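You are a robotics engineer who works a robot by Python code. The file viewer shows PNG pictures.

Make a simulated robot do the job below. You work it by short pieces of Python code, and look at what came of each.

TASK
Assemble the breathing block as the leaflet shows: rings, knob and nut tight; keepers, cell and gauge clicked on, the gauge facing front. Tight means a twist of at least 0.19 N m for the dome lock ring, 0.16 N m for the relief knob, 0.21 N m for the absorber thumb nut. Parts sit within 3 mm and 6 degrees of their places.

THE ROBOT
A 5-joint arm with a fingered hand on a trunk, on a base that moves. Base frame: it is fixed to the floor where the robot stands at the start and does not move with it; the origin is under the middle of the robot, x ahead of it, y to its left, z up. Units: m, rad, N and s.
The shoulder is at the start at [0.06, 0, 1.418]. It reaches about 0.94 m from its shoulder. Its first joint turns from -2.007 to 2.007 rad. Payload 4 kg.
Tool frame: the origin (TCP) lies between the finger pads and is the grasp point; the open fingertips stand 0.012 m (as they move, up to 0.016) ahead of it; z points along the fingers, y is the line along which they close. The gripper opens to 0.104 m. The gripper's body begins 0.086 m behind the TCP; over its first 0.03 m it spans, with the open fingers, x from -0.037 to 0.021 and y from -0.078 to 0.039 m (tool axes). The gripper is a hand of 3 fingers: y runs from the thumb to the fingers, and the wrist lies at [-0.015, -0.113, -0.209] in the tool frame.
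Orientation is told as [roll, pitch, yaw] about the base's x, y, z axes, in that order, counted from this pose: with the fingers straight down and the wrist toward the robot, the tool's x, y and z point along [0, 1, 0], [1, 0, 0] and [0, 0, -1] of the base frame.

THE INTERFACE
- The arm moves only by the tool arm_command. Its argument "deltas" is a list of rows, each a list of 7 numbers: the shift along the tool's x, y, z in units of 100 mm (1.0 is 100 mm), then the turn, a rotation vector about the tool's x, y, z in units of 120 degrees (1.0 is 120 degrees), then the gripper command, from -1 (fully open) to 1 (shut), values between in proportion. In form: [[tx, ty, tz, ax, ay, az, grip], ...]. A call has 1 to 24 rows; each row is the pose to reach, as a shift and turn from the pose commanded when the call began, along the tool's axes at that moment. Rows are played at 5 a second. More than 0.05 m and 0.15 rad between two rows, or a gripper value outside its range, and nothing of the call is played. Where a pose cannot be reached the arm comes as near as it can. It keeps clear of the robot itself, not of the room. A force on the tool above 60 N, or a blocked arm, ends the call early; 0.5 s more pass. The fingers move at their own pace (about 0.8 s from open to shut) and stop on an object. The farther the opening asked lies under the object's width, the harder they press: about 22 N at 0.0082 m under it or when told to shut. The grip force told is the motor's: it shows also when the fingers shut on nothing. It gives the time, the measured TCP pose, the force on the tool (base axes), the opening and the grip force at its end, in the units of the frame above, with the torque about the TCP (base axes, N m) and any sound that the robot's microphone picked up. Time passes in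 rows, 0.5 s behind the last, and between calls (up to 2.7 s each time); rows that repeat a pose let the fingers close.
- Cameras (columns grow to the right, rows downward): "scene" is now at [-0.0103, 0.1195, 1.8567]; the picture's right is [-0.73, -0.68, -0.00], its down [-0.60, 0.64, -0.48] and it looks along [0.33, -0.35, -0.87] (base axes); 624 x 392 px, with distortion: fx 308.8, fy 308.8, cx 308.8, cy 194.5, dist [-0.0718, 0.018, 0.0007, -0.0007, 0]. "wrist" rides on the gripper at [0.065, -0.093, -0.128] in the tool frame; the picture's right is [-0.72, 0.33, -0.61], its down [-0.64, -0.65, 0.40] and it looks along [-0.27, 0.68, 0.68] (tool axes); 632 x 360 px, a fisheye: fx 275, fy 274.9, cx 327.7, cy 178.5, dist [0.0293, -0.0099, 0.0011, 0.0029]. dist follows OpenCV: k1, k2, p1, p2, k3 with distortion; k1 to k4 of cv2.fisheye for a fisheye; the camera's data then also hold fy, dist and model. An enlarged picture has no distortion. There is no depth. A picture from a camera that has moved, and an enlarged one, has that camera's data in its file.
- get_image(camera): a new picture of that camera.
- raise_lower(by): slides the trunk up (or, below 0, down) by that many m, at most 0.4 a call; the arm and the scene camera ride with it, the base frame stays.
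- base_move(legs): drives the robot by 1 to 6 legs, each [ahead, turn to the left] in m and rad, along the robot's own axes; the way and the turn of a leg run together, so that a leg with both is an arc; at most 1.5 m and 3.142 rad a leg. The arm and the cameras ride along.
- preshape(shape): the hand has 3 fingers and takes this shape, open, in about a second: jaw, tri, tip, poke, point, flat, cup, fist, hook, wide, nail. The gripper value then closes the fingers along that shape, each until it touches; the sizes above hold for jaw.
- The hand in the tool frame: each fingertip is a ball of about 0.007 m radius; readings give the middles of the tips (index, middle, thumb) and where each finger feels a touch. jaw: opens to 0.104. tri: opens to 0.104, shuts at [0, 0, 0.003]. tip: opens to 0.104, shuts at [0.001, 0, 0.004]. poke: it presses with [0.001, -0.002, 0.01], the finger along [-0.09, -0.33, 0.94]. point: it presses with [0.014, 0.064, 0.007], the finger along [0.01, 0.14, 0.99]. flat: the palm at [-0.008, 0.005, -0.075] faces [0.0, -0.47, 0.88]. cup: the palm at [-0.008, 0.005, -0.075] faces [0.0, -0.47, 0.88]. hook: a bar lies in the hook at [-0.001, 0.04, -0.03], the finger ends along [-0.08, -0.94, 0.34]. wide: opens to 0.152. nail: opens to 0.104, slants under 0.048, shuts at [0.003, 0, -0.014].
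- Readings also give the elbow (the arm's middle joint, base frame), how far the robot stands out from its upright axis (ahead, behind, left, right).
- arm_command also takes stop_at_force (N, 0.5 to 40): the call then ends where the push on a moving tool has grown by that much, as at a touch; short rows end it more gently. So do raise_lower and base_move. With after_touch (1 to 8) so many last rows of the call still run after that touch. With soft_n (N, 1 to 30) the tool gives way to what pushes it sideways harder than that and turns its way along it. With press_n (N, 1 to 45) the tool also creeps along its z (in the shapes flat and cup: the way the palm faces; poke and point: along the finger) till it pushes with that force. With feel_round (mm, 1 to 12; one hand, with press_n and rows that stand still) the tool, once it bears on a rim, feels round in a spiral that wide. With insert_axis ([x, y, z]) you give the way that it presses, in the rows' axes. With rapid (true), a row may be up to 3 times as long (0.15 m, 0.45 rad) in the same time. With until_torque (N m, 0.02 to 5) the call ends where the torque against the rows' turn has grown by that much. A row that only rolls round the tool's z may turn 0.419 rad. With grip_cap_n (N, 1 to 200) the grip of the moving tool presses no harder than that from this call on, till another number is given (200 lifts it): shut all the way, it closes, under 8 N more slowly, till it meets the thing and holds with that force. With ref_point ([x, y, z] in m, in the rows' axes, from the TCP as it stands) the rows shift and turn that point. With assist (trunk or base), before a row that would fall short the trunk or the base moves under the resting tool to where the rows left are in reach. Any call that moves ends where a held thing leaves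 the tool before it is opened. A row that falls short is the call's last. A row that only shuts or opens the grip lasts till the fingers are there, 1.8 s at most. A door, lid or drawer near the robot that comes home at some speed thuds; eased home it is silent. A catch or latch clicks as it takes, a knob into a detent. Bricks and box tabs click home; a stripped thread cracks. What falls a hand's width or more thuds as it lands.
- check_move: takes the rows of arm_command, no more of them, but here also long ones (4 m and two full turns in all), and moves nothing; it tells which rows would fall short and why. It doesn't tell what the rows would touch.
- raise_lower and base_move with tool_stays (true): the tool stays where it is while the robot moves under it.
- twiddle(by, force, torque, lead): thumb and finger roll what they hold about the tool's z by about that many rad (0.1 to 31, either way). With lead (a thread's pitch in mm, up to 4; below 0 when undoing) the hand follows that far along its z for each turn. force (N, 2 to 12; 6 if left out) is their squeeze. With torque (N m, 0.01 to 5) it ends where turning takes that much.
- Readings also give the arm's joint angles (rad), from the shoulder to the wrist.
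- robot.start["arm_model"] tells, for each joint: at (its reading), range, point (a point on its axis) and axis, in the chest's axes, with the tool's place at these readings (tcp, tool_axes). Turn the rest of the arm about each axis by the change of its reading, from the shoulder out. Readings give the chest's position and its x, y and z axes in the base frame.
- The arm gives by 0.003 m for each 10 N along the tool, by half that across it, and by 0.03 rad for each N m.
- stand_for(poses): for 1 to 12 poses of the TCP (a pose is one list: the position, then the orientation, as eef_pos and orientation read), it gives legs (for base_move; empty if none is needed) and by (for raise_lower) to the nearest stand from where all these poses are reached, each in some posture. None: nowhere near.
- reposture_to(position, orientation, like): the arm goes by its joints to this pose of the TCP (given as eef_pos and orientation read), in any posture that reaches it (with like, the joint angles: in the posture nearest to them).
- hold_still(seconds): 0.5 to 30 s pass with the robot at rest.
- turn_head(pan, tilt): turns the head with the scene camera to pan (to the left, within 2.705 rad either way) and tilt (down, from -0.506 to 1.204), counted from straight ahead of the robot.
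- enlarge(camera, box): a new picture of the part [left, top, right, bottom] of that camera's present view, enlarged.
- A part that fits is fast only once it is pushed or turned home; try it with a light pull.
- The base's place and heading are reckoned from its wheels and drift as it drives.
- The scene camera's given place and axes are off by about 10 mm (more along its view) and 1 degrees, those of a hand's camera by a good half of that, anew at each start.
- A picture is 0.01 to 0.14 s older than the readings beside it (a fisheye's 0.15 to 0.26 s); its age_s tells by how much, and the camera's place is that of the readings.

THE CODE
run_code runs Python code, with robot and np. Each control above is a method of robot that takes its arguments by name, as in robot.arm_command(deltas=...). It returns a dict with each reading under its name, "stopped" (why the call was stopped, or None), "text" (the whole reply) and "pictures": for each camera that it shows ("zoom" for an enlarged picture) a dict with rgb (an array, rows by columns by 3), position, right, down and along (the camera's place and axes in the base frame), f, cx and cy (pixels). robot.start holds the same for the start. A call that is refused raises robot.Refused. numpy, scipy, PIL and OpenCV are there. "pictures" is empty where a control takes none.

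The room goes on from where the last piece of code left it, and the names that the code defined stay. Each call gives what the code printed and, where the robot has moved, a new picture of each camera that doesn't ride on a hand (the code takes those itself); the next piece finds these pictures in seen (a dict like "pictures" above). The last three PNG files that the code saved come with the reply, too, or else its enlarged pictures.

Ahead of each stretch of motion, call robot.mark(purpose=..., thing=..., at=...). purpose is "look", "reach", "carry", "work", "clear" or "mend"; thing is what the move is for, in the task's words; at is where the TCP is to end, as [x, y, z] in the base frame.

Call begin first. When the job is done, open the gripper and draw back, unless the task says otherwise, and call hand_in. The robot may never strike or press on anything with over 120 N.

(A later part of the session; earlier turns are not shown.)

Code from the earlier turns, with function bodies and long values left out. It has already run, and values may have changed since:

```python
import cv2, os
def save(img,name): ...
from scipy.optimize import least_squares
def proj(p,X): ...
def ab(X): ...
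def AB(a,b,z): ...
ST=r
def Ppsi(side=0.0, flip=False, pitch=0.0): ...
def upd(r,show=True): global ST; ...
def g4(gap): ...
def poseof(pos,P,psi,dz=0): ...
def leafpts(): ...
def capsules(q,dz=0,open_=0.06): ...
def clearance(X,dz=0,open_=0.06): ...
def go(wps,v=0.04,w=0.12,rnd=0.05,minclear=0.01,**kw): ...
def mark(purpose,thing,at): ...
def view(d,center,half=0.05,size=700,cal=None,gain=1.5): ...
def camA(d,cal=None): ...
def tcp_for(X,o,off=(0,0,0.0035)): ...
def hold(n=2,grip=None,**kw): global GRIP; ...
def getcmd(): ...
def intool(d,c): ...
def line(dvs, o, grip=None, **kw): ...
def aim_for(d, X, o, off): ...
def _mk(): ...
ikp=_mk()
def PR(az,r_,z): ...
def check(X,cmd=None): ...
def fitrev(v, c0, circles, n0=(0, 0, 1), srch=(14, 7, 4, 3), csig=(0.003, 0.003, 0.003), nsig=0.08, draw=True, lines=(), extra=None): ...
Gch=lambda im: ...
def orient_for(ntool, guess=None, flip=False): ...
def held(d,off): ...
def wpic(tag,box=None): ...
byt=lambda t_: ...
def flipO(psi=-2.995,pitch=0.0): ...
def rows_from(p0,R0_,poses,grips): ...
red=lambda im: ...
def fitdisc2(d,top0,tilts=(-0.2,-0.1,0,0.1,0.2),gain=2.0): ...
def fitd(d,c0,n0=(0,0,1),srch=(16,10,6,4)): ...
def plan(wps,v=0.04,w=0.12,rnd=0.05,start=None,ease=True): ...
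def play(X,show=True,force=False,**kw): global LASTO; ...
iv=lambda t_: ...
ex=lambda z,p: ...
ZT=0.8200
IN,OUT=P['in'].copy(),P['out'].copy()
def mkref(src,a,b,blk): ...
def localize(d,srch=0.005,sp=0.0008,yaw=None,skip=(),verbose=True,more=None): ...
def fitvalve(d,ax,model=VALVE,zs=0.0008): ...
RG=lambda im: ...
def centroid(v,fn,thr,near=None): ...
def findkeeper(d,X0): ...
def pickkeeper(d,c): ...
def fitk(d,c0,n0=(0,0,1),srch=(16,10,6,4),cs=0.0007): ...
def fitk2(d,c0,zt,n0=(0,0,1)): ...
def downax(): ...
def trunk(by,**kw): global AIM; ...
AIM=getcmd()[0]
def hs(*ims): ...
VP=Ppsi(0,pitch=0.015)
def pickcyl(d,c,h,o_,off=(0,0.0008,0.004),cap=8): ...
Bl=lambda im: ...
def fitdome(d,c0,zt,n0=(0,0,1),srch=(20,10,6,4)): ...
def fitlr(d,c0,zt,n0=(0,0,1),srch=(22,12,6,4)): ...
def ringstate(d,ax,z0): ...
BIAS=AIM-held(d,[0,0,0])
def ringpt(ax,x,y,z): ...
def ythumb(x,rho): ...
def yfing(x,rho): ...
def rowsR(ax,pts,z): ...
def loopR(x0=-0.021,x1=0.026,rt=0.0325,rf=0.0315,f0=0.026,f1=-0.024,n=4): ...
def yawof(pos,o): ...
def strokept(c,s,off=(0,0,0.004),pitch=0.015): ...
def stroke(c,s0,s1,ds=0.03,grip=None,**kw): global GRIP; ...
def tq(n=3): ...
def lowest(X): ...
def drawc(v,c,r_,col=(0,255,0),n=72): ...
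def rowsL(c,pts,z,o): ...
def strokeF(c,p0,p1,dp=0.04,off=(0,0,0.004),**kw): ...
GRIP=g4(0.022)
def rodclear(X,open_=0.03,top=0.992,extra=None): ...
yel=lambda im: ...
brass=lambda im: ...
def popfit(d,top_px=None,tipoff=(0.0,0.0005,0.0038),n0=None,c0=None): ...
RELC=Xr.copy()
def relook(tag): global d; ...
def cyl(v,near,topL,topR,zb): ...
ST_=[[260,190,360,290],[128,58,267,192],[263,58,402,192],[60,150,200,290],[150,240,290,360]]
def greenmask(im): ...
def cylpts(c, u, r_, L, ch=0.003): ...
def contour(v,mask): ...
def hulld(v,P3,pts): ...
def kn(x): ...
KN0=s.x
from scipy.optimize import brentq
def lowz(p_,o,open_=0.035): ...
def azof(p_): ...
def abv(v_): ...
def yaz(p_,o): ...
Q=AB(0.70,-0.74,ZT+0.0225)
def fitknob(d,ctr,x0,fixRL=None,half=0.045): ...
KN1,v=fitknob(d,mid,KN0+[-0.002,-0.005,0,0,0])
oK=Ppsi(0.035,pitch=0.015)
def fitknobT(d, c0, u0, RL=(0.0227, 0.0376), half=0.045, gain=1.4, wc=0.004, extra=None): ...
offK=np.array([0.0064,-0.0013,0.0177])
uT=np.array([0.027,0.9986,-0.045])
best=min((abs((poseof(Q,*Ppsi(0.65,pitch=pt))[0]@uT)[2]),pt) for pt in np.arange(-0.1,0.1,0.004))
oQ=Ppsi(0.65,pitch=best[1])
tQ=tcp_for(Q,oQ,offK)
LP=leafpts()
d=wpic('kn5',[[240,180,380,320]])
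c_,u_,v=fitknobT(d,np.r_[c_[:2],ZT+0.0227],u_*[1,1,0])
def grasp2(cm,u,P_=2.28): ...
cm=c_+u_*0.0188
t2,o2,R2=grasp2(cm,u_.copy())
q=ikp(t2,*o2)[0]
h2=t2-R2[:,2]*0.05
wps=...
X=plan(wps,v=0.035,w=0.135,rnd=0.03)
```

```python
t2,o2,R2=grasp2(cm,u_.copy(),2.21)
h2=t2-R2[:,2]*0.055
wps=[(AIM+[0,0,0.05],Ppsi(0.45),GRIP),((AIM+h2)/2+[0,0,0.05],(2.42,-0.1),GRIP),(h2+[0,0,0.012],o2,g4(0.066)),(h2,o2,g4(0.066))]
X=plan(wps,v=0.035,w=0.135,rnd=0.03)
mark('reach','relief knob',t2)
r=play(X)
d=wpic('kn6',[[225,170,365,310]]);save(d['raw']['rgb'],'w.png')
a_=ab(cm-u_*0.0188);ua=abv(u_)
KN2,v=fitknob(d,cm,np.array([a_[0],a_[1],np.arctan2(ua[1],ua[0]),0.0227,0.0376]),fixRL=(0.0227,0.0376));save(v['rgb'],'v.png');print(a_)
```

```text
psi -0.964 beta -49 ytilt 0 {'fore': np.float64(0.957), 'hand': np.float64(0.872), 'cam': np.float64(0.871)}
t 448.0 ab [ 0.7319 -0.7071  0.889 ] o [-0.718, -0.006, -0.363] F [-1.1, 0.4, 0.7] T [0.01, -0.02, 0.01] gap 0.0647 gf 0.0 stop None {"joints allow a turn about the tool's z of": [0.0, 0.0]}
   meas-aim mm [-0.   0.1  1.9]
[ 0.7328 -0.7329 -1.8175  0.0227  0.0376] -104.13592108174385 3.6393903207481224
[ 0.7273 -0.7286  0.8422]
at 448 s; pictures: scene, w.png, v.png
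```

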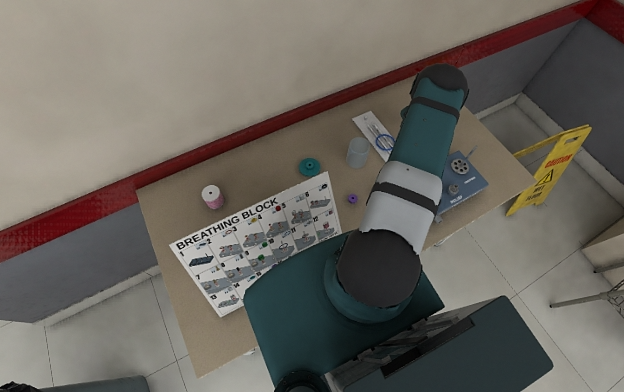

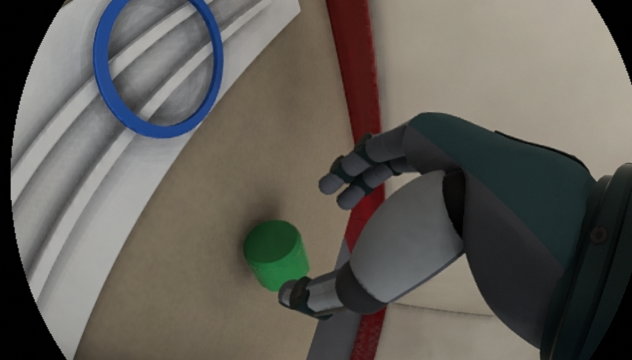

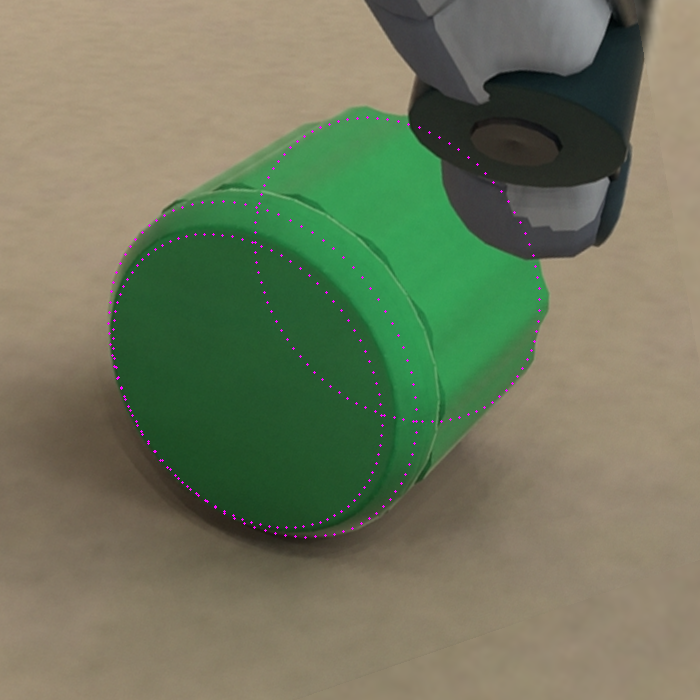

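```python
c0,u0=kn(KN2)
c_,u_,v=fitknobT(d,c0+(camA(d)[0]-c0)*0.035,u0,wc=0.02,extra=lambda c,u:[u[2]/0.003]);cm=c_+u_*0.0188
print(ab(cm),abv(u_),np.degrees(np.arctan2(*abv(u_)[1::-1])));save(v['rgb'],'v.png')
```

```text
[ 0.7263 -0.7471  0.8458] [-0.1665 -0.9846 -0.053 ] -99.59850202392867
at 448 s; pictures: v.png
```

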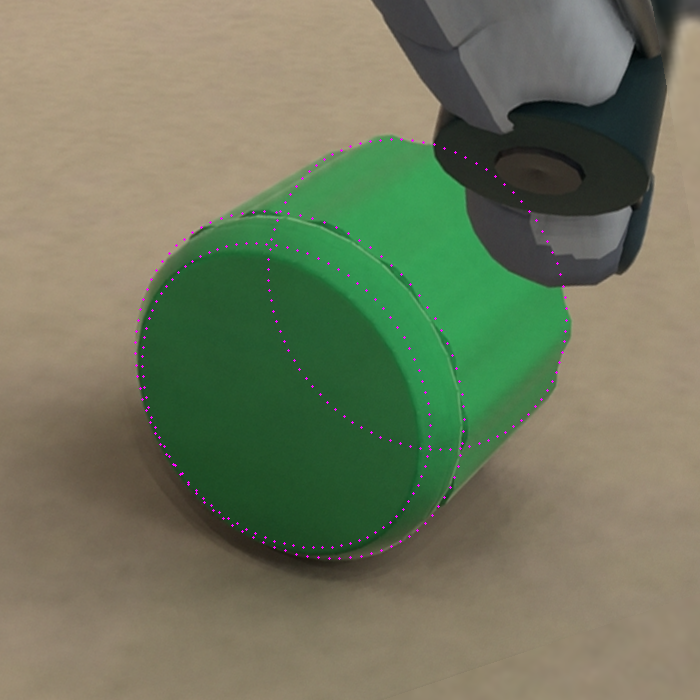

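```python
uu=AB(np.cos(np.radians(-102)),np.sin(np.radians(-102)),0)-AB(0,0,0)
cm2=AB(0.7258,-0.7471,0.845)
t2,o2,R2=grasp2(cm2.copy(),uu.copy(),2.21)
a0=aim_for(d,cm2-uu*0.0018,o2,(0,-0.0003,0.004));print(ab(a0),ab(t2))
r=go([(a0-R2[:,2]*0.025,o2,GRIP),(a0,o2,g4(0.058))],v=0.018)
print(ST.get('touch'))
r=hold(1,grip=1.0,grip_cap_n=10);print(ST['fingertips'])
mark('carry','relief knob',RELC+[0,0,0.024])
if ST.get('touch') and all(t is not None for t in ST['touch']):
    r=line([(0,0,0.006),(0,0,0.018),(0,0,0.035)],o2);print(ST['fingertips'])
d=wpic('kn7',[[240,170,390,320]])
uT=R2.T@uu;offK=np.array([0,-0.0005,0.004])+uT*0.0018
c_,u_,v=fitknobT(d,held(d,offK-uT*0.0188),d['R']@uT);print(intool(d,c_+u_*0.0188),d['R'].T@u_,offK,uT);save(v['rgb'],'v.png')
```

```text
psi -0.98 beta -48 ytilt -0 {'fore': np.float64(0.957), 'hand': np.float64(0.872), 'cam': np.float64(0.87)}
[ 0.7258 -0.7433  0.8456] [ 0.7267 -0.7427  0.8457]
t 449.5 ab [ 0.7244 -0.7432  0.845 ] o [-0.728, 0.006, -0.391] F [-0.8, 0.0, 0.1] T [-0.03, 0.01, 0.04] gap 0.0586 gf 0.0 stop None {"joints allow a turn about the tool's z of": [0.0, 0.0]}
   meas-aim mm [-1.4  0.1 -0.6]
None
t 451.0 ab [ 0.7244 -0.7433  0.8451] o [-0.728, 0.006, -0.391] F [0.6, 0.4, 0.0] T [-0.02, 0.02, 0.01] gap 0.0395 gf 9.9 stop None {'mean force': [-0.11, 0.29, -0.04], 'touch': [[0.0077, 0.0208, 0.0031], [-0.0079, 0.0221, 0.0039], [-0.0014, -0.023, 0.0031]], "joints allow a turn about the tool's z of": [0.0, 0.0]}
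[[0.0089, 0.0262, 0.0045], [-0.0085, 0.0254, 0.004], [0.0001, -0.0277, 0.003]]
t 451.9 ab [ 0.725  -0.7429  0.8824] o [-0.728, 0.004, -0.39] F [-0.1, 0.9, -0.1] T [0.05, 0.02, 0.0] gap 0.0388 gf 10.0 stop None {'touch': [[0.0076, 0.0219, 0.0033], [-0.0084, 0.021, 0.0035], [-0.0009, -0.0234, 0.0017]], "joints allow a turn about the tool's z of": [0.0, 0.0]}
   meas-aim mm [-0.8  0.4  1.8]
[[0.0082, 0.026, 0.0044], [-0.0085, 0.0254, 0.004], [-0.0002, -0.029, 0.0032]]
[-0.0028  0.0021  0.0064] [-0.5676  0.2532  0.7835] [-0.0013 -0.0005  0.0052] [-0.7454  0.      0.6667]
at 452 s; pictures: scene, v.png
```

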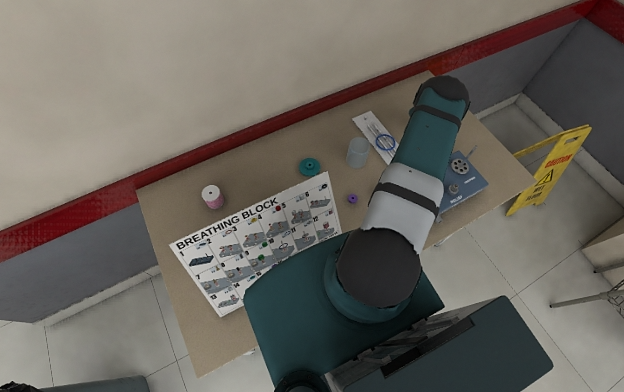

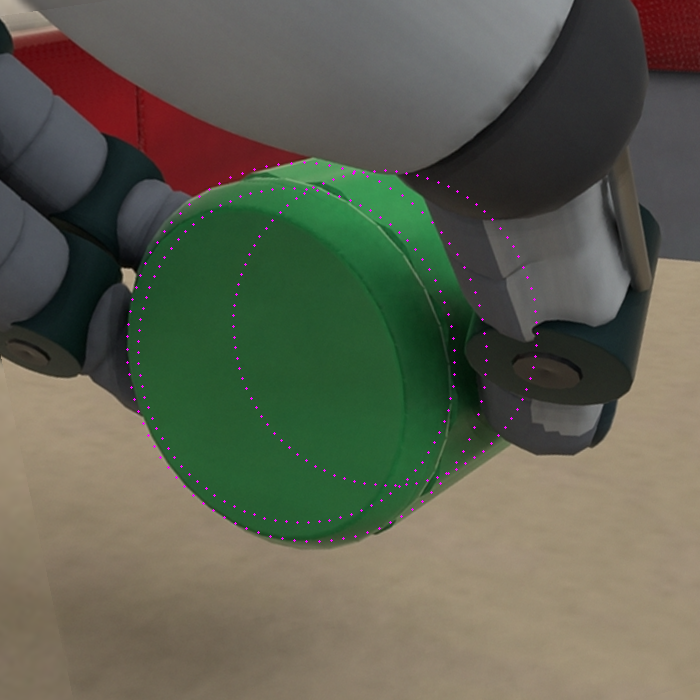

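```python
oU=orient_for(-uT,guess=(2.15,1.05));print(oU)
offKb=offK+uT*0.0188   # centre of the open end
tU=tcp_for(np.r_[RELC[:2],0.925],oU,offKb)
wps=[(AB(0.70,-0.70,0.96),(2.3,-0.6),GRIP),(AB(0.62,-0.64,0.99),(2.35,0.3),GRIP),(AB(0.52,-0.635,0.985),oU,GRIP),(tU+[0,0,0.015],oU,GRIP),(tU,oU,GRIP)]
X=plan(wps,v=0.035,w=0.125,rnd=0.04);print(len(X),rodclear(X,open_=0.035),check(X));print(lowest(X))
domes=np.array([np.r_[c[:2]+0.0195*np.array([np.cos(t),np.sin(t)]),0.927] for c in (IN,OUT) for t in np.linspace(0,6.28,12)])
print(rodclear(X,0.035,extra=domes),rodclear([np.r_[tU-[0,0,0.035],oU,0]],0.04,extra=domes),rodclear([np.r_[tU-[0,0,0.035],oU,0]],0.04))
```

```text
(np.float64(2.132239417626665), np.float64(1.0769481792873297))
22 {'upper': 0.41, 'fore': 0.147, 'hand': 0.103, 'cam': 0.174, 'fing': 0.051, 'thumb': 0.112} every row is in reach
[0.875 0.9   0.922 0.934 0.942 0.948 0.952 0.955 0.959 0.962 0.965 0.967 0.968 0.969 0.969 0.969 0.969 0.967 0.963 0.955 0.942 0.928]
{'upper': 0.358, 'fore': 0.105, 'hand': 0.038, 'cam': 0.124, 'fing': 0.074, 'thumb': 0.026} {'upper': 0.394, 'fore': 0.073, 'hand': 0.011, 'cam': 0.089, 'fing': 0.062, 'thumb': 0.005} {'upper': 0.431, 'fore': 0.257, 'hand': 0.138, 'cam': 0.182, 'fing': 0.082, 'thumb': 0.115}
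at 452 s; pictures: scene
```

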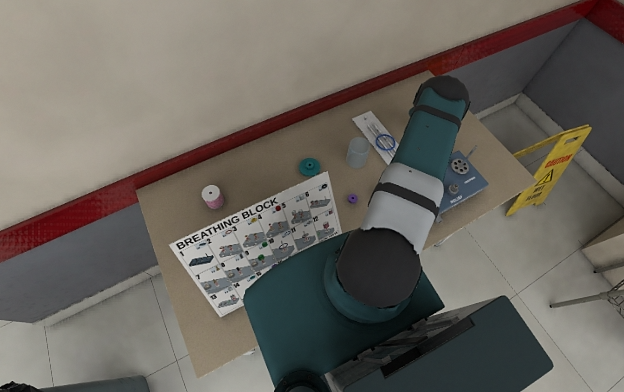

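```python
pf=tU-[0,0,0.034];Rf=poseof(pf,*oU)[0];T_=(domes[12:]-pf)@Rf;print(T_.round(3))
r=play(X);print(ST['fingertips'])
KT=[[240,170,390,320],[128,58,267,192],[263,58,402,192],[60,150,200,290],[150,220,290,360]]
d=wpic('kn8',KT);save(d['raw']['rgb'],'w.png');x=localize(d,skip=('in','out'))
ct=held(d,offK-uT*0.0188)
v=view(d,ct-[0,0,0.025],0.045,gain=1.5)
c_,n_,info=fitrev(v,ct,[(0.0197,0,[(-60,250)],Gch,0)],srch=(25,12,6,3),csig=(0.004,0.004,0.004),nsig=0.1);print(ab(c_),abv(n_),info,intool(d,c_),offK-uT*0.0188)
drawc(v,RELC,0.0104,(255,0,0));save(v['rgb'],'v.png')
```

```text
[[-0.009 -0.089 -0.029]
 [-0.015 -0.095 -0.036]
 [-0.022 -0.094 -0.044]
 [-0.028 -0.088 -0.051]
 [-0.031 -0.078 -0.054]
 [-0.03  -0.067 -0.052]
 [-0.025 -0.059 -0.047]
 [-0.017 -0.056 -0.039]
 [-0.01  -0.06  -0.031]
 [-0.006 -0.068 -0.026]
 [-0.005 -0.079 -0.025]
 [-0.009 -0.089 -0.029]]
t 456.7 ab [ 0.4554 -0.6536  0.9487] o [0.84, -0.002, -2.331] F [0.8, 0.0, -0.9] T [-0.01, -0.01, 0.01] gap 0.0373 gf 10.7 stop None {'touch': [[0.0074, 0.0214, 0.0033], [-0.0093, 0.0212, 0.0042], [-0.0006, -0.0223, 0.0023]], "joints allow a turn about the tool's z of": [0.0, 0.0]}
   meas-aim mm [-0.1 -1.9  0.4]
[[0.0082, 0.026, 0.0044], [-0.0093, 0.026, 0.0038], [0.0001, -0.028, 0.0026]]
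pnp kn8 n 12 rot [-1.4  0.2 -0.5] shift ab [-1.01 -0.59  0.79] res med/max 0.11 0.26
  used [4, 5, 12, 13, 14, 15, 17, 18, 'ah0', 'ah1', 'ah3', 'ah4']
[ 0.4566 -0.6464  0.9715] [ 0.0009 -0.0605  0.9982] {'inl': 0.63, 'sd': array([0.04, 0.19, 0.23]), 'nsd': array([0.003, 0.003])} [ 0.0152 -0.0065 -0.0171] [ 0.0127 -0.0005 -0.0073]
at 457 s; pictures: scene, w.png, v.png
```

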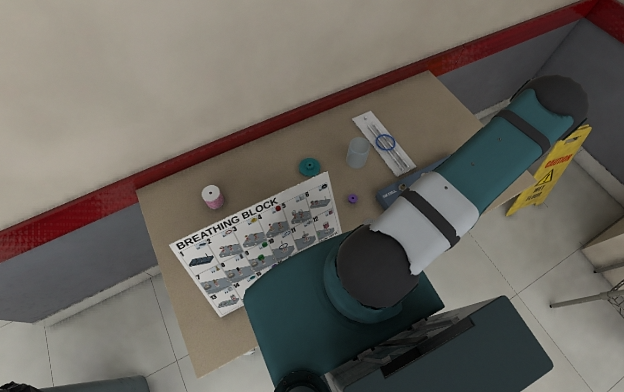

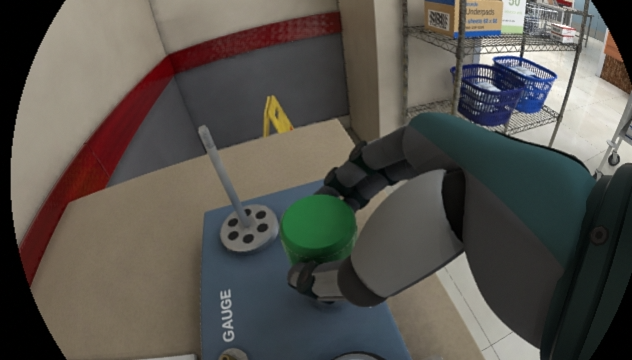

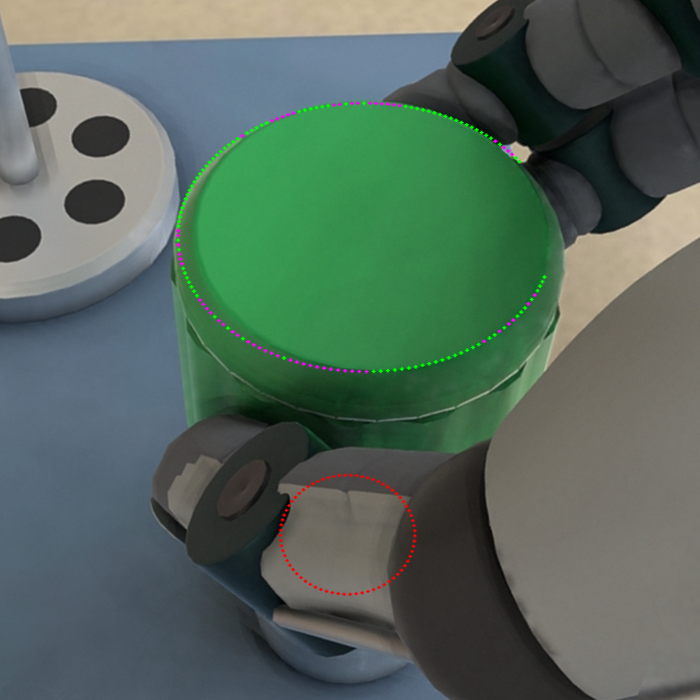

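```python
d0=byt('kn0');cK0,uK0=kn(KN0);v0=view(d0,cK0+uK0*0.019,0.045,gain=1.4);cK1,uK1=kn(KN1)
def circ3(c,u,r_,n=360):
    e1=np.cross(u,[0,0,1.]) if abs(u[2])<0.9 else np.cross(u,[1.,0,0]);e1/=np.linalg.norm(e1);e2=np.cross(u,e1);t=np.linspace(0,2*np.pi,n,endpoint=False);return c+r_*(np.cos(t)[:,None]*e1+np.sin(t)[:,None]*e2)
def cd(v,c,u,r_,px):
    uv=proj(v,circ3(c,u,r_,1440));return np.array([np.linalg.norm(uv-p_,axis=1).min() for p_ in px])
gp=np.array([(247,545),(300,463),(355,416),(430,372),(510,347),(540,353)],float)
s=least_squares(lambda x:cd(v0,cK1+uK1*x[0],uK1,x[1],gp),[0.006,0.0225],diff_step=0.01);print('groove',s.x,s.fun.round(1))
v=view(d,ct-[0,0,0.015],0.035,gain=2.0);save(v['rgb'],'v.png')
```

```text
groove [0.0058 0.0225] [2.4 0.8 1.3 0.3 0.1 1.5]
at 457 s; pictures: v.png
```

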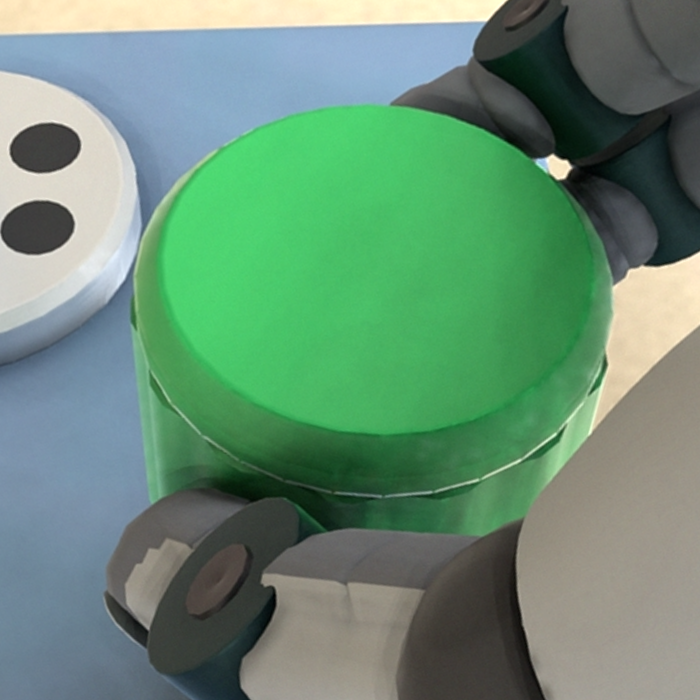

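```python
tp=np.array([(161,260),(175,318),(215,379),(270,414),(340,433),(400,433),(480,417),(540,378),(370,105),(300,117),(450,117),(215,162)],float)
gp=np.array([(160,388),(200,435),(250,467),(330,492),(410,494),(480,477),(550,440),(585,405)],float)
TP=[held(d,t) for t in np.mean([[[0.0077,0.0208,0.0031],[-0.0079,0.0221,0.0039],[-0.0014,-0.023,0.0031]],[[0.0076,0.0219,0.0033],[-0.0084,0.021,0.0035],[-0.0009,-0.0234,0.0017]],ST['touch']],0)]
def sd(v,c,u,r_,px):
    h=proj(v,circ3(c,u,r_,240)).astype(np.float32);return np.array([cv2.pointPolygonTest(h,(float(x),float(y)),True) for x,y in px])
def un(x):
    n=np.array([x[3],x[4],1.0]);n/=np.linalg.norm(n);return ct+x[:3],n
def f(x):
    c,n=un(x);return np.r_[sd(v,c,n,0.0197,tp)/1.5,sd(v,c-n*0.0058,n,0.0224,gp)/1.5,[(np.linalg.norm(np.cross(p_-c,n))-0.022)/0.0006 for p_ in TP]]
s=least_squares(f,[1e-3,1e-3,1e-3,0.01,0.01],diff_step=0.02,x_scale=[1e-3]*3+[0.03]*2);c_,n_=un(s.x);print(s.fun.round(1),ab(c_),abv(n_),intool(d,c_))
for r_,h in ((0.0197,0),(0.0224,0.0058),(0.0227,0.0376)):
    for p_ in proj(v,circ3(c_-n_*h,n_,r_,90)): cv2.circle(v['rgb'],(int(p_[0]),int(p_[1])),1,(255,0,255),-1)
save(v['rgb'],'v.png');print(ab(c_-n_*0.0376-RELC)*1000)
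```

```text
[-1.3  1.5 -1.2 -1.4 -0.9  0.4 -1.3 -0.1 -0.6  0.4  0.5  0.2 -0.5  0.   0.8  1.2  1.3  1.7 -0.3 -1.4  1.4 -0.4  1.2] [ 0.4555 -0.653   0.9637] [0.0017 0.0163 0.9999] [ 0.0112 -0.0004 -0.0099]
[-2.9358 -0.6275 33.981 ]
at 457 s; pictures: v.png
```

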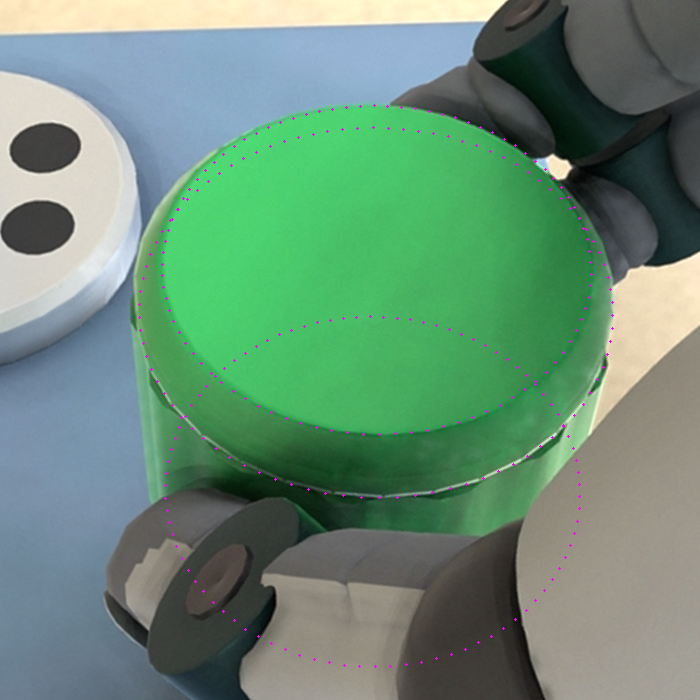

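```python
vv=view(d,ct-[0,0,0.015],0.035,gain=1.3);m=cv2.GaussianBlur(greenmask(vv['rgb']),(0,0),1.0)
hull=cv2.convexHull(proj(vv,cylpts(c_,-n_,0.0227,0.0376)).astype(np.float32))[:,0]
for y in range(300,510,20):
    xs=np.where(m[y]>3)[0];row=[x for x in range(700) if cv2.pointPolygonTest(hull,(float(x),float(y)),False)>=0]
    print(y,xs.min(),xs.max(),row[0],row[-1])
save(vv['rgb'][280:520,100:640].repeat(2,0).repeat(2,1),'v.png')
```

```text
300 131 610 134 619
320 131 609 136 617
340 133 605 140 614
360 135 605 143 609
380 137 602 146 605
400 140 595 149 601
420 142 590 153 597
440 144 583 156 593
460 146 568 159 589
480 148 550 163 585
500 151 534 166 581
at 457 s; pictures: v.png
```

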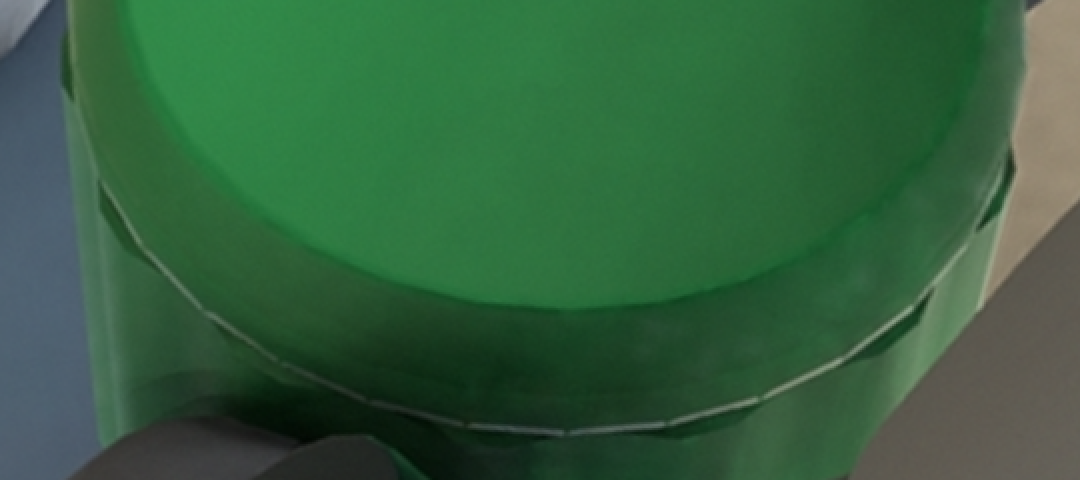

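```python
n2=n_+(AB(-0.031,0,0)-AB(0,0,0));n2/=np.linalg.norm(n2)
offKt=intool(d,c_);offKb=intool(d,c_-n2*0.0376);nK=(offKt-offKb)/0.0376
oU=orient_for(nK,guess=oU);print(oU)
a0=aim_for(d,np.r_[RELC[:2],0.897],oU,offKb);print(ab(a0-AIM)*1000)
r=play(np.array([np.r_[a0+[0,0,dz],oU,GRIP] for dz in (0.022,0.015,0.008,0.003,0)]),stop_at_force=3)
def lookK(tag):
    global d
    d=wpic(tag,KT);x=localize(d,skip=('in','out'));Pb=held(d,offKb);Pt=held(d,offKt)
    print('bottom',ab(Pb-RELC)*1000,'top',ab(Pt-RELC)*1000,ST.get('touch'))
    v=view(d,Pt-[0,0,0.02],0.045,gain=1.5);drawc(v,Pt,0.0197,(255,0,255));drawc(v,np.r_[RELC[:2],0.8705],0.015,(255,0,0));save(v['rgb'],'v.png');return Pb
Pb=lookK('kn9')
```

```text
(np.float64(2.1522585701174433), np.float64(1.0461713804429666))
[  2.4383   0.2374 -29.0946]
t 458.3 ab [ 0.4574 -0.6544  0.9189] o [0.81, -0.004, -2.309] F [0.2, -0.2, -1.2] T [0.0, 0.01, -0.01] gap 0.0373 gf 10.2 stop None {'touch': [[0.007, 0.0208, 0.0031], [-0.0081, 0.021, 0.005], [-0.0005, -0.0229, 0.0017]], "joints allow a turn about the tool's z of": [0.0, 0.0]}
   meas-aim mm [-0.6 -2.9 -0.3]
pnp kn9 n 14 rot [-1.4  2.  -2.4] shift ab [-1.65 -1.11  1.12] res med/max 0.14 0.28
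  used [4, 5, 8, 12, 13, 14, 15, 16, 17, 18, 'ah0', 'ah2', 'ah3', 'ah4']
bottom [-0.7784 -0.7179  5.984 ] top [-0.7528 -0.5827 43.5838] [[0.007, 0.0208, 0.0031], [-0.0081, 0.021, 0.005], [-0.0005, -0.0229, 0.0017]]
at 458 s; pictures: scene, v.png
```

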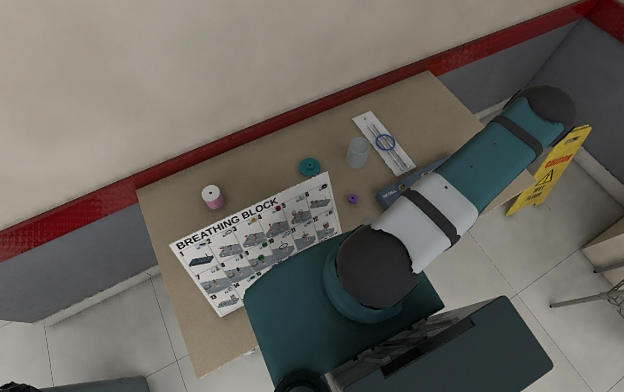

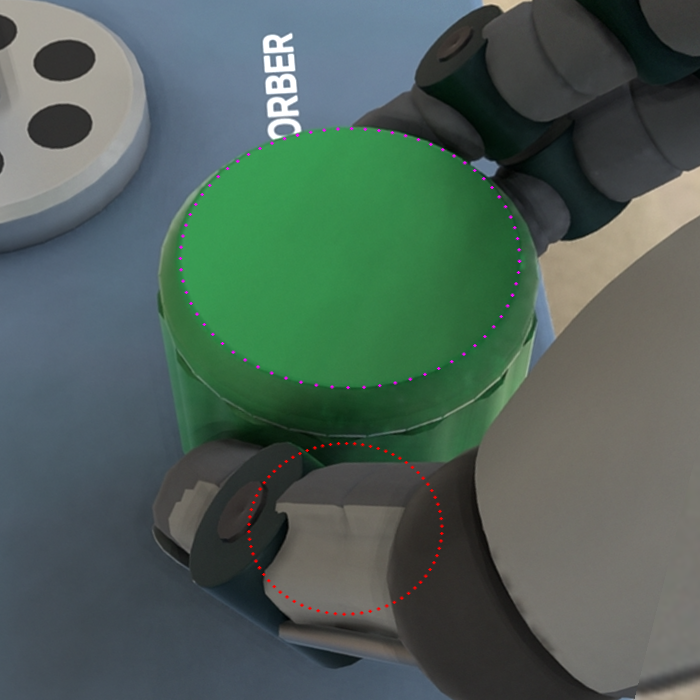

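```python
e=AB(0.0007,0.0006,0)-AB(0,0,0)
r=line([e+[0,0,-z_] for z_ in (0.002,0.005,0.007,0.009,0.011,0.013)],oU,stop_at_force=3)
Pb=lookK('kn10')
```

```text
t 459.6 ab [ 0.4579 -0.6517  0.9138] o [0.81, -0.002, -2.309] F [-0.2, -0.1, -0.2] T [-0.03, -0.03, 0.0] gap 0.0371 gf 9.5 stop stopped in row 4: the force on the tool changed by as much as was asked; the commanded pose now lies on the row's line, as far along as the tool got {'touch': [[0.0072, 0.0211, 0.0034], [-0.0083, 0.0215, 0.005], [-0.0008, -0.0227, 0.0018]], "joints allow a turn about the tool's z of": [0.0, 0.0], 'stopped in row 4': "the force on the tool changed by as much as was asked; the commanded pose now lies on the row's line, as far along as the tool got"}
   meas-aim mm [-0.8 -0.8  7.6]
pnp kn10 n 14 rot [-1.9  2.4 -1.2] shift ab [ 0.7  -1.32  0.19] res med/max 0.14 0.25
  used [4, 5, 8, 12, 13, 14, 15, 16, 17, 18, 'ah0', 'ah2', 'ah3', 'ah4']
bottom [-0.0715  1.0547 -0.896 ] top [-0.0604  1.1238 36.7039] [[0.0072, 0.0211, 0.0034], [-0.0083, 0.0215, 0.005], [-0.0008, -0.0227, 0.0018]]
at 460 s; pictures: scene, v.png
```

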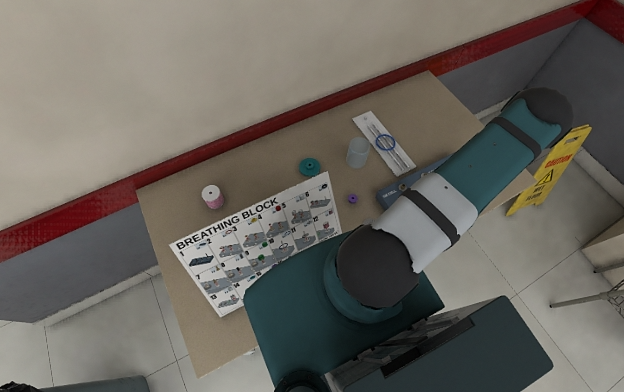

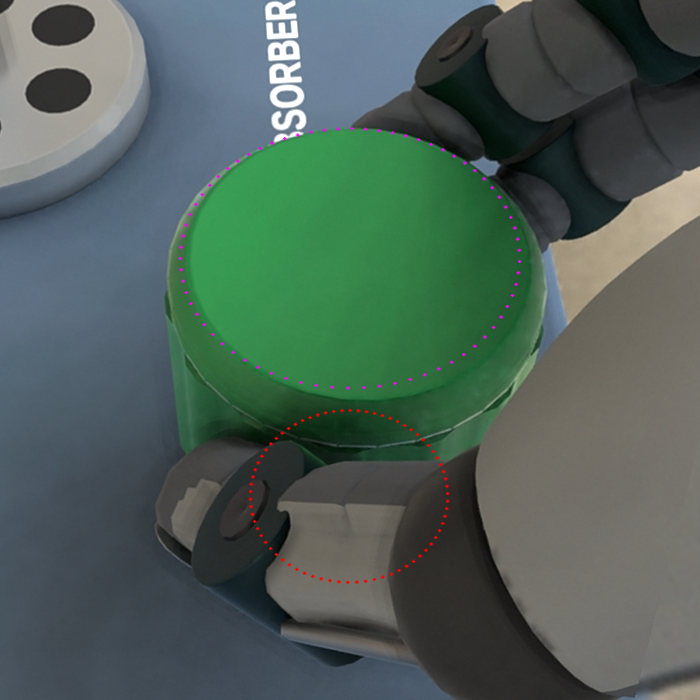

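```python
def fitcap(d,c0,n0=None,usetouch=True,arcs=((-35,35),(95,215)),garc=((125,235),)):
    v=view(d,c0-[0,0,0.012],0.035,gain=1.6)
    TP=[held(d,t) for t in (d['touch'] or []) if t is not None] if usetouch else []
    ex=lambda c,n:[(np.linalg.norm(np.cross(p_-c,n))-0.022)/0.0004 for p_ in TP]
    ridge=lambda im:cv2.GaussianBlur(im[...,0],(0,0),0.6)
    c,n,info=fitrev(v,c0,[(0.0197,0,list(arcs),Gch,0),(0.0223,-0.0057,list(garc),ridge,1)],n0=(0,0,1) if n0 is None else n0,srch=(12,6,4,3),csig=(0.003,0.003,0.002),nsig=0.1,extra=ex)
    print('cap',(ab(c-RELC)*1000).round(1),abv(n).round(3),info,'bottom',(ab(c-n*0.0376-RELC)*1000).round(1));return c,n,v
c9,n9,v9=fitcap(byt('kn9'),held(byt('kn9'),offKt))
c10,n10,v10=fitcap(d,held(d,offKt)+(AB(-0.0009,0.001,0)-AB(0,0,0)))
save(hs(v9['rgb'],v10['rgb']),'v.png')
```

```text
cap [-0.7 -1.  43.3] [-0.011  0.014  1.   ] {'inl': 0.97, 'sd': array([0.04, 0.13, 0.17]), 'nsd': array([0.005, 0.003])} bottom [-0.3 -1.6  5.7]
cap [-1.2  1.4 35.9] [-0.051  0.062  0.997] {'inl': 0.94, 'sd': array([0.04, 0.12, 0.17]), 'nsd': array([0.005, 0.003])} bottom [ 0.7 -0.9 -1.6]
at 460 s; pictures: v.png
```

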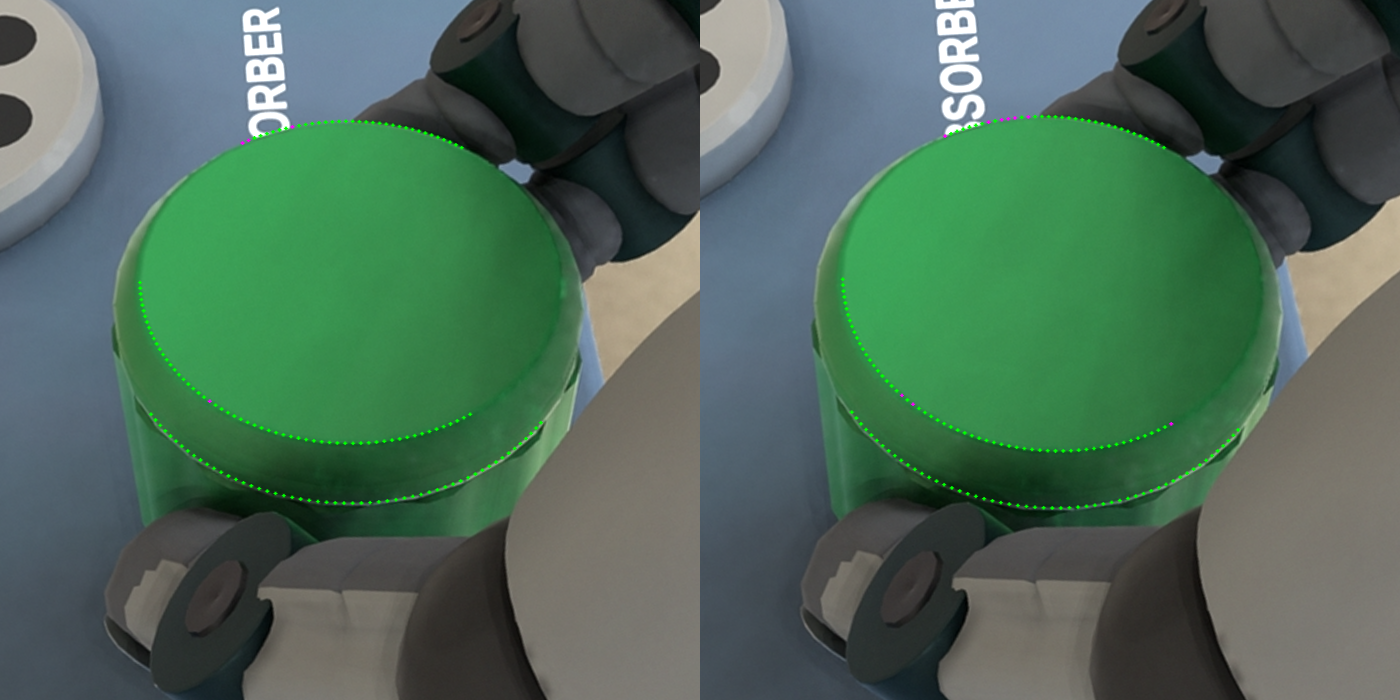

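```python
e=AB(0.0011,-0.0014,0)-AB(0,0,0)
r=line([e*0.6,e+[0,0,-0.001],e+[0,0,-0.0025]],oU,stop_at_force=3.5)
d=wpic('kn11',KT);x=localize(d,skip=('in','out'))
c11,n11,v=fitcap(d,held(d,intool(byt('kn10'),c10)),n10);save(v['rgb'],'v.png');print(ST.get('touch'))
```

```text
t 460.6 ab [ 0.4602 -0.6524  0.9125] o [0.81, -0.003, -2.307] F [-1.4, -0.8, -0.1] T [-0.02, 0.0, -0.01] gap 0.0369 gf 10.0 stop None {'touch': [[0.0071, 0.0208, 0.0027], [-0.009, 0.023, 0.0057], [-0.0009, -0.0228, 0.0024]], "joints allow a turn about the tool's z of": [0.0, 0.0]}
   meas-aim mm [ 0.3 -0.2  0.7]
pnp kn11 n 14 rot [-2.   1.9 -2.7] shift ab [-0.87 -1.23  0.17] res med/max 0.15 0.28
  used [4, 5, 8, 12, 13, 14, 15, 16, 17, 18, 'ah0', 'ah2', 'ah3', 'ah4']
cap [-0.9  0.7 34.2] [-0.03   0.071  0.997] {'inl': 0.93, 'sd': array([0.04, 0.12, 0.16]), 'nsd': array([0.005, 0.003])} bottom [ 0.2 -2.  -3.3]
[[0.0071, 0.0208, 0.0027], [-0.009, 0.023, 0.0057], [-0.0009, -0.0228, 0.0024]]
at 461 s; pictures: scene, v.png
```

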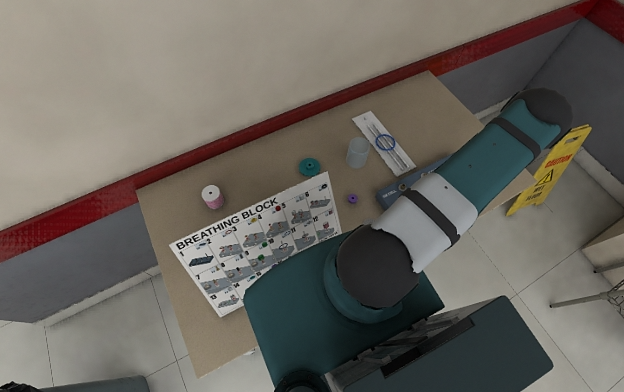

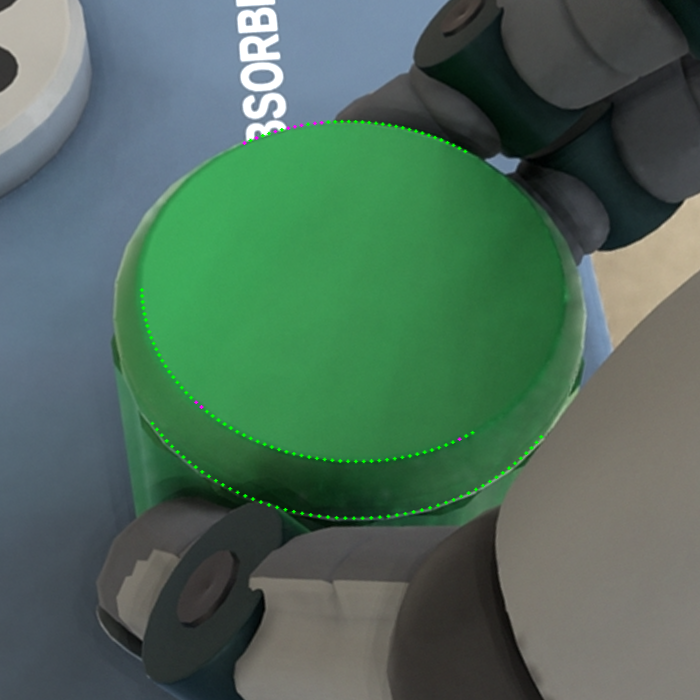

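```python
nw=n11+(AB(0.005,-0.025,0)-AB(0,0,0));nw/=np.linalg.norm(nw)
offKt=intool(d,c11);offKb=intool(d,c11-nw*0.0376);nK=(offKt-offKb)/0.0376
oU2=orient_for(nK,guess=oU);print(oU,oU2)
mouth=AIM+poseof(AIM,*oU)[0]@offKb
a0=tcp_for(mouth,oU2,offKb)
r=play(np.array([np.r_[a0+[0,0,dz],oU2,GRIP] for dz in (0,-0.002,-0.004,-0.006)]),stop_at_force=3)
oU=oU2
d=wpic('kn12',KT);x=localize(d,skip=('in','out'))
c12,n12,v=fitcap(d,held(d,offKt));save(v['rgb'],'v.png');print(ST.get('touch'))
```

```text
(np.float64(2.1522585701174433), np.float64(1.0461713804429666)) (np.float64(2.2003226008806256), np.float64(1.0273458195590979))
t 461.5 ab [ 0.4589 -0.6536  0.911 ] o [0.806, -0.003, -2.306] F [-1.7, -0.6, -1.0] T [0.04, -0.01, 0.01] gap 0.037 gf 10.4 stop stopped in row 2: the force on the tool changed by as much as was asked; the commanded pose now lies on the row's line, as far along as the tool got {'touch': [[0.0068, 0.0207, 0.0041], [-0.0094, 0.0218, 0.005], [0.0004, -0.0233, 0.0024]], "joints allow a turn about the tool's z of": [0.0, 0.0], 'stopped in row 2': "the force on the tool changed by as much as was asked; the commanded pose now lies on the row's line, as far along as the tool got"}
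   meas-aim mm [-1.6 -0.4  5.2]
pnp kn12 n 14 rot [-2.   2.  -1.3] shift ab [-0.6  -1.11  1.03] res med/max 0.12 0.27
  used [4, 5, 8, 12, 13, 14, 15, 16, 17, 18, 'ah0', 'ah2', 'ah3', 'ah4']
cap [-0.2 -0.8 33.5] [0.001 0.016 1.   ] {'inl': 0.96, 'sd': array([0.04, 0.13, 0.17]), 'nsd': array([0.005, 0.003])} bottom [-0.2 -1.4 -4.1]
[[0.0068, 0.0207, 0.0041], [-0.0094, 0.0218, 0.005], [0.0004, -0.0233, 0.0024]]
at 461 s; pictures: scene, v.png
```

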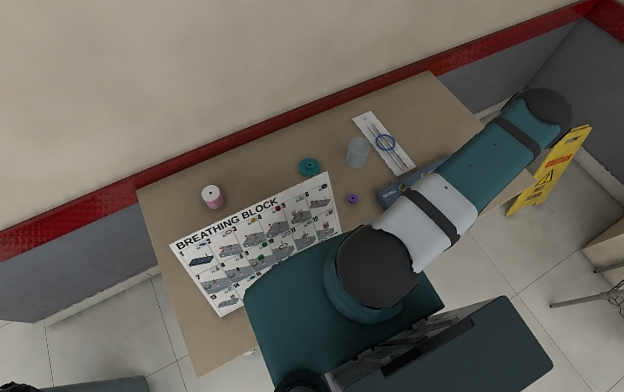

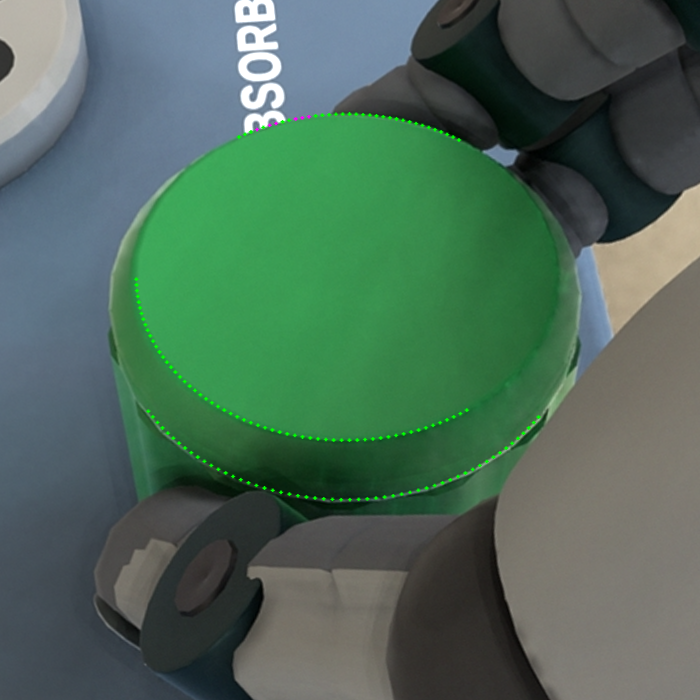

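```python
pA=AIM.copy();mark('clear','relief knob',np.r_[RELC[:2],0.96])
hold(1,grip=g4(0.054),grip_cap_n=200);print(ST.get('touch'))
top=np.r_[RELC[:2],0.958]+BIAS
r=go([(pA+[0,0,0.036],oU,GRIP),(top,VP,GRIP)],v=0.025,w=0.135,rnd=0.015)
upd(robot.preshape(shape='tip'));GRIP=-1.0
d=wpic('kn13',[[235,180,365,310]]+ST_[1:]);x=localize(d,skip=('in','out'));save(d['raw']['rgb'],'w.png')
d['touch']=None;c13,n13,v=fitcap(d,np.r_[RELC[:2],0.9257]);save(v['rgb'],'v.png');print(ST['fingertips'])
```

```text
t 462.5 ab [ 0.459  -0.6534  0.9113] o [0.806, -0.005, -2.306] F [-0.4, 0.0, 0.4] T [0.03, -0.01, 0.0] gap 0.0534 gf 0.0 stop None {'mean force': [-0.57, -0.21, -0.54], "joints allow a turn about the tool's z of": [0.0, 0.0]}
None
t 465.2 ab [ 0.4592 -0.6559  0.9575] o [-0.002, -0.014, -1.501] F [-0.2, 1.1, 0.2] T [-0.01, 0.01, -0.01] gap 0.0538 gf 0.0 stop None {"joints allow a turn about the tool's z of": [0.0, 0.0]}
   meas-aim mm [ 0.7 -1.1 -0.5]
t 466.1 ab [ 0.4594 -0.6559  0.9575] o [0.0, -0.014, -1.503] F [-0.5, -0.5, -0.1] T [0.0, 0.02, 0.0] gap 0.0961 gf 0.1 stop None {}
pnp kn13 n 18 rot [0.9 0.  0.2] shift ab [-1.06  0.4  -0.88] res med/max 0.06 0.4
  used [4, 5, 6, 7, 8, 10, 11, 12, 13, 14, 15, 17, 18, 'ah0', 'ah1', 'ah2', 'ah3', 'ah4']
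cap [-0.2 -0.3 33.8] [0.015 0.02  1.   ] {'inl': 0.92, 'sd': array([0.09, 0.15, 0.27]), 'nsd': array([0.005, 0.005])} bottom [-0.8 -1.  -3.8]
[[0.0012, 0.0571, 0.0024], [-0.0099, -0.0029, -0.0448], [0.0002, -0.0583, 0.0021]]
at 466 s; pictures: scene, w.png, v.png
```

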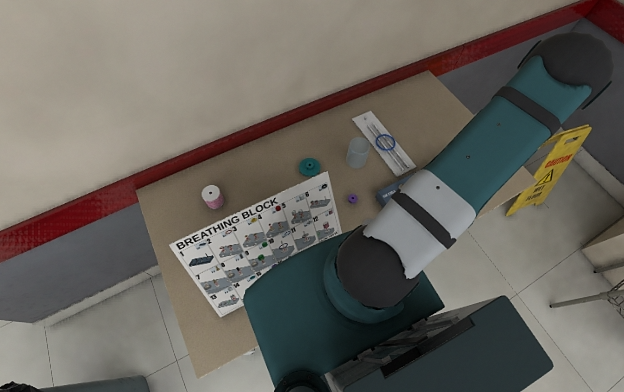

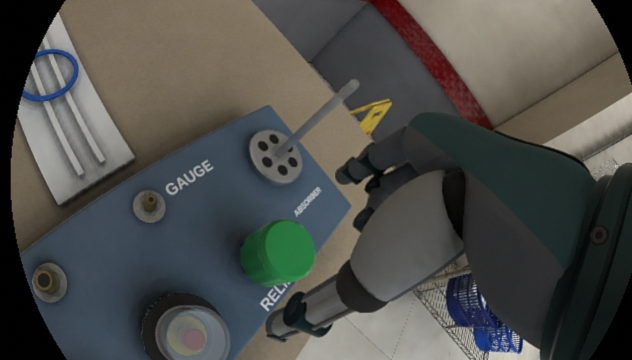

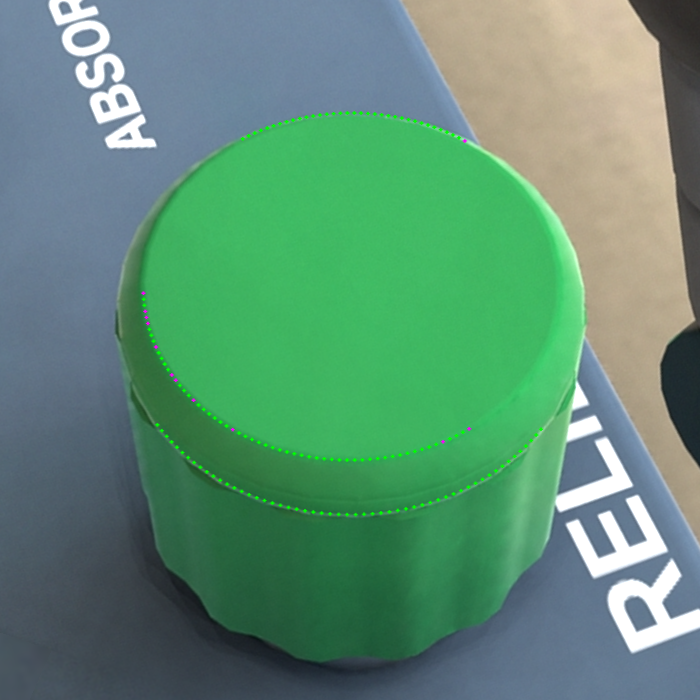

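```python
a0=aim_for(d,np.r_[RELC[:2],0.9115],VP,(0.0007,-0.0005,0.003));print(ab(a0))
mark('reach','relief knob',a0)
r=go([(a0+[0,0,0.022],VP,g4(0.06)),(a0,VP,g4(0.054))],v=0.014)
mark('work','relief knob',a0-[0,0,0.006])
r=robot.twiddle(by=6.3,force=6,torque=0.22,lead=2);print(r['text']);upd(r,False);AIM=getcmd()[0]
d=wpic('kn14',[[250,170,380,300]]+ST_[1:]);x=localize(d,skip=('in','out'))
d['touch']=None;c13,n13,v=fitcap(d,np.r_[RELC[:2],0.9245],arcs=((-35,35),(95,190)),garc=((125,190),));save(v['rgb'],'v.png')
```

```text
[ 0.4587 -0.6535  0.9148]
t 467.7 ab [ 0.4588 -0.6559  0.9142] o [0.0, -0.014, -1.503] F [0.1, 0.2, -0.1] T [0.03, 0.0, -0.01] gap 0.0556 gf 0.0 stop None {"joints allow a turn about the tool's z of": [0.0, 0.0]}
   meas-aim mm [ 0.1 -2.4 -0.6]
t: 494.3
eef_pos: [0.3341, -0.7281, 0.9123]
orientation: [0.0, -0.014, -1.503]
force: [-0.3, -0.2, 0.0]
mean force: [-0.26, 0.09, -0.05]
torque: [0.0, 0.0, -0.02]
finger_gap: 0.0468
gripper_force: 0.1
shape: tip
fingertips: [[0.0077, 0.03, 0.0043], [-0.0076, -0.0024, -0.0502], [-0.0081, -0.0327, 0.0031]]
joint angles: [1.286, 1.075, 0.0, 1.908, 0.0, -0.501, 0.002]
elbow: [0.3052, -0.5208, 1.4617]
trunk travel left (down, up): [-0.849, 0.141]
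robot x, y, heading: [0.2229, -0.191, -0.216]
stands out: [0.286, 0.286, 0.326, 0.55]
chest position: [0.2242, -0.1913, 1.3354]
chest axes: [[0.977, -0.2133, 0.0], [0.2133, 0.977, 0.0001], [0.0, -0.0001, 1.0]]
head pan, tilt: [-0.45, 1.1]
fingers rolled: 6.318
strokes: 12
pnp kn14 n 12 rot [ 0.5 -1.2 -0.8] shift ab [-1.1  -0.44  0.13] res med/max 0.06 0.33
  used [4, 5, 12, 13, 14, 15, 17, 'ah0', 'ah1', 'ah2', 'ah3', 'ah4']
cap [-0.  -0.1 31.3] [0.007 0.005 1.   ] {'inl': 0.91, 'sd': array([0.16, 0.36, 0.42]), 'nsd': array([0.005, 0.005])} bottom [-0.3 -0.3 -6.3]
at 494 s; pictures: scene, v.png
```

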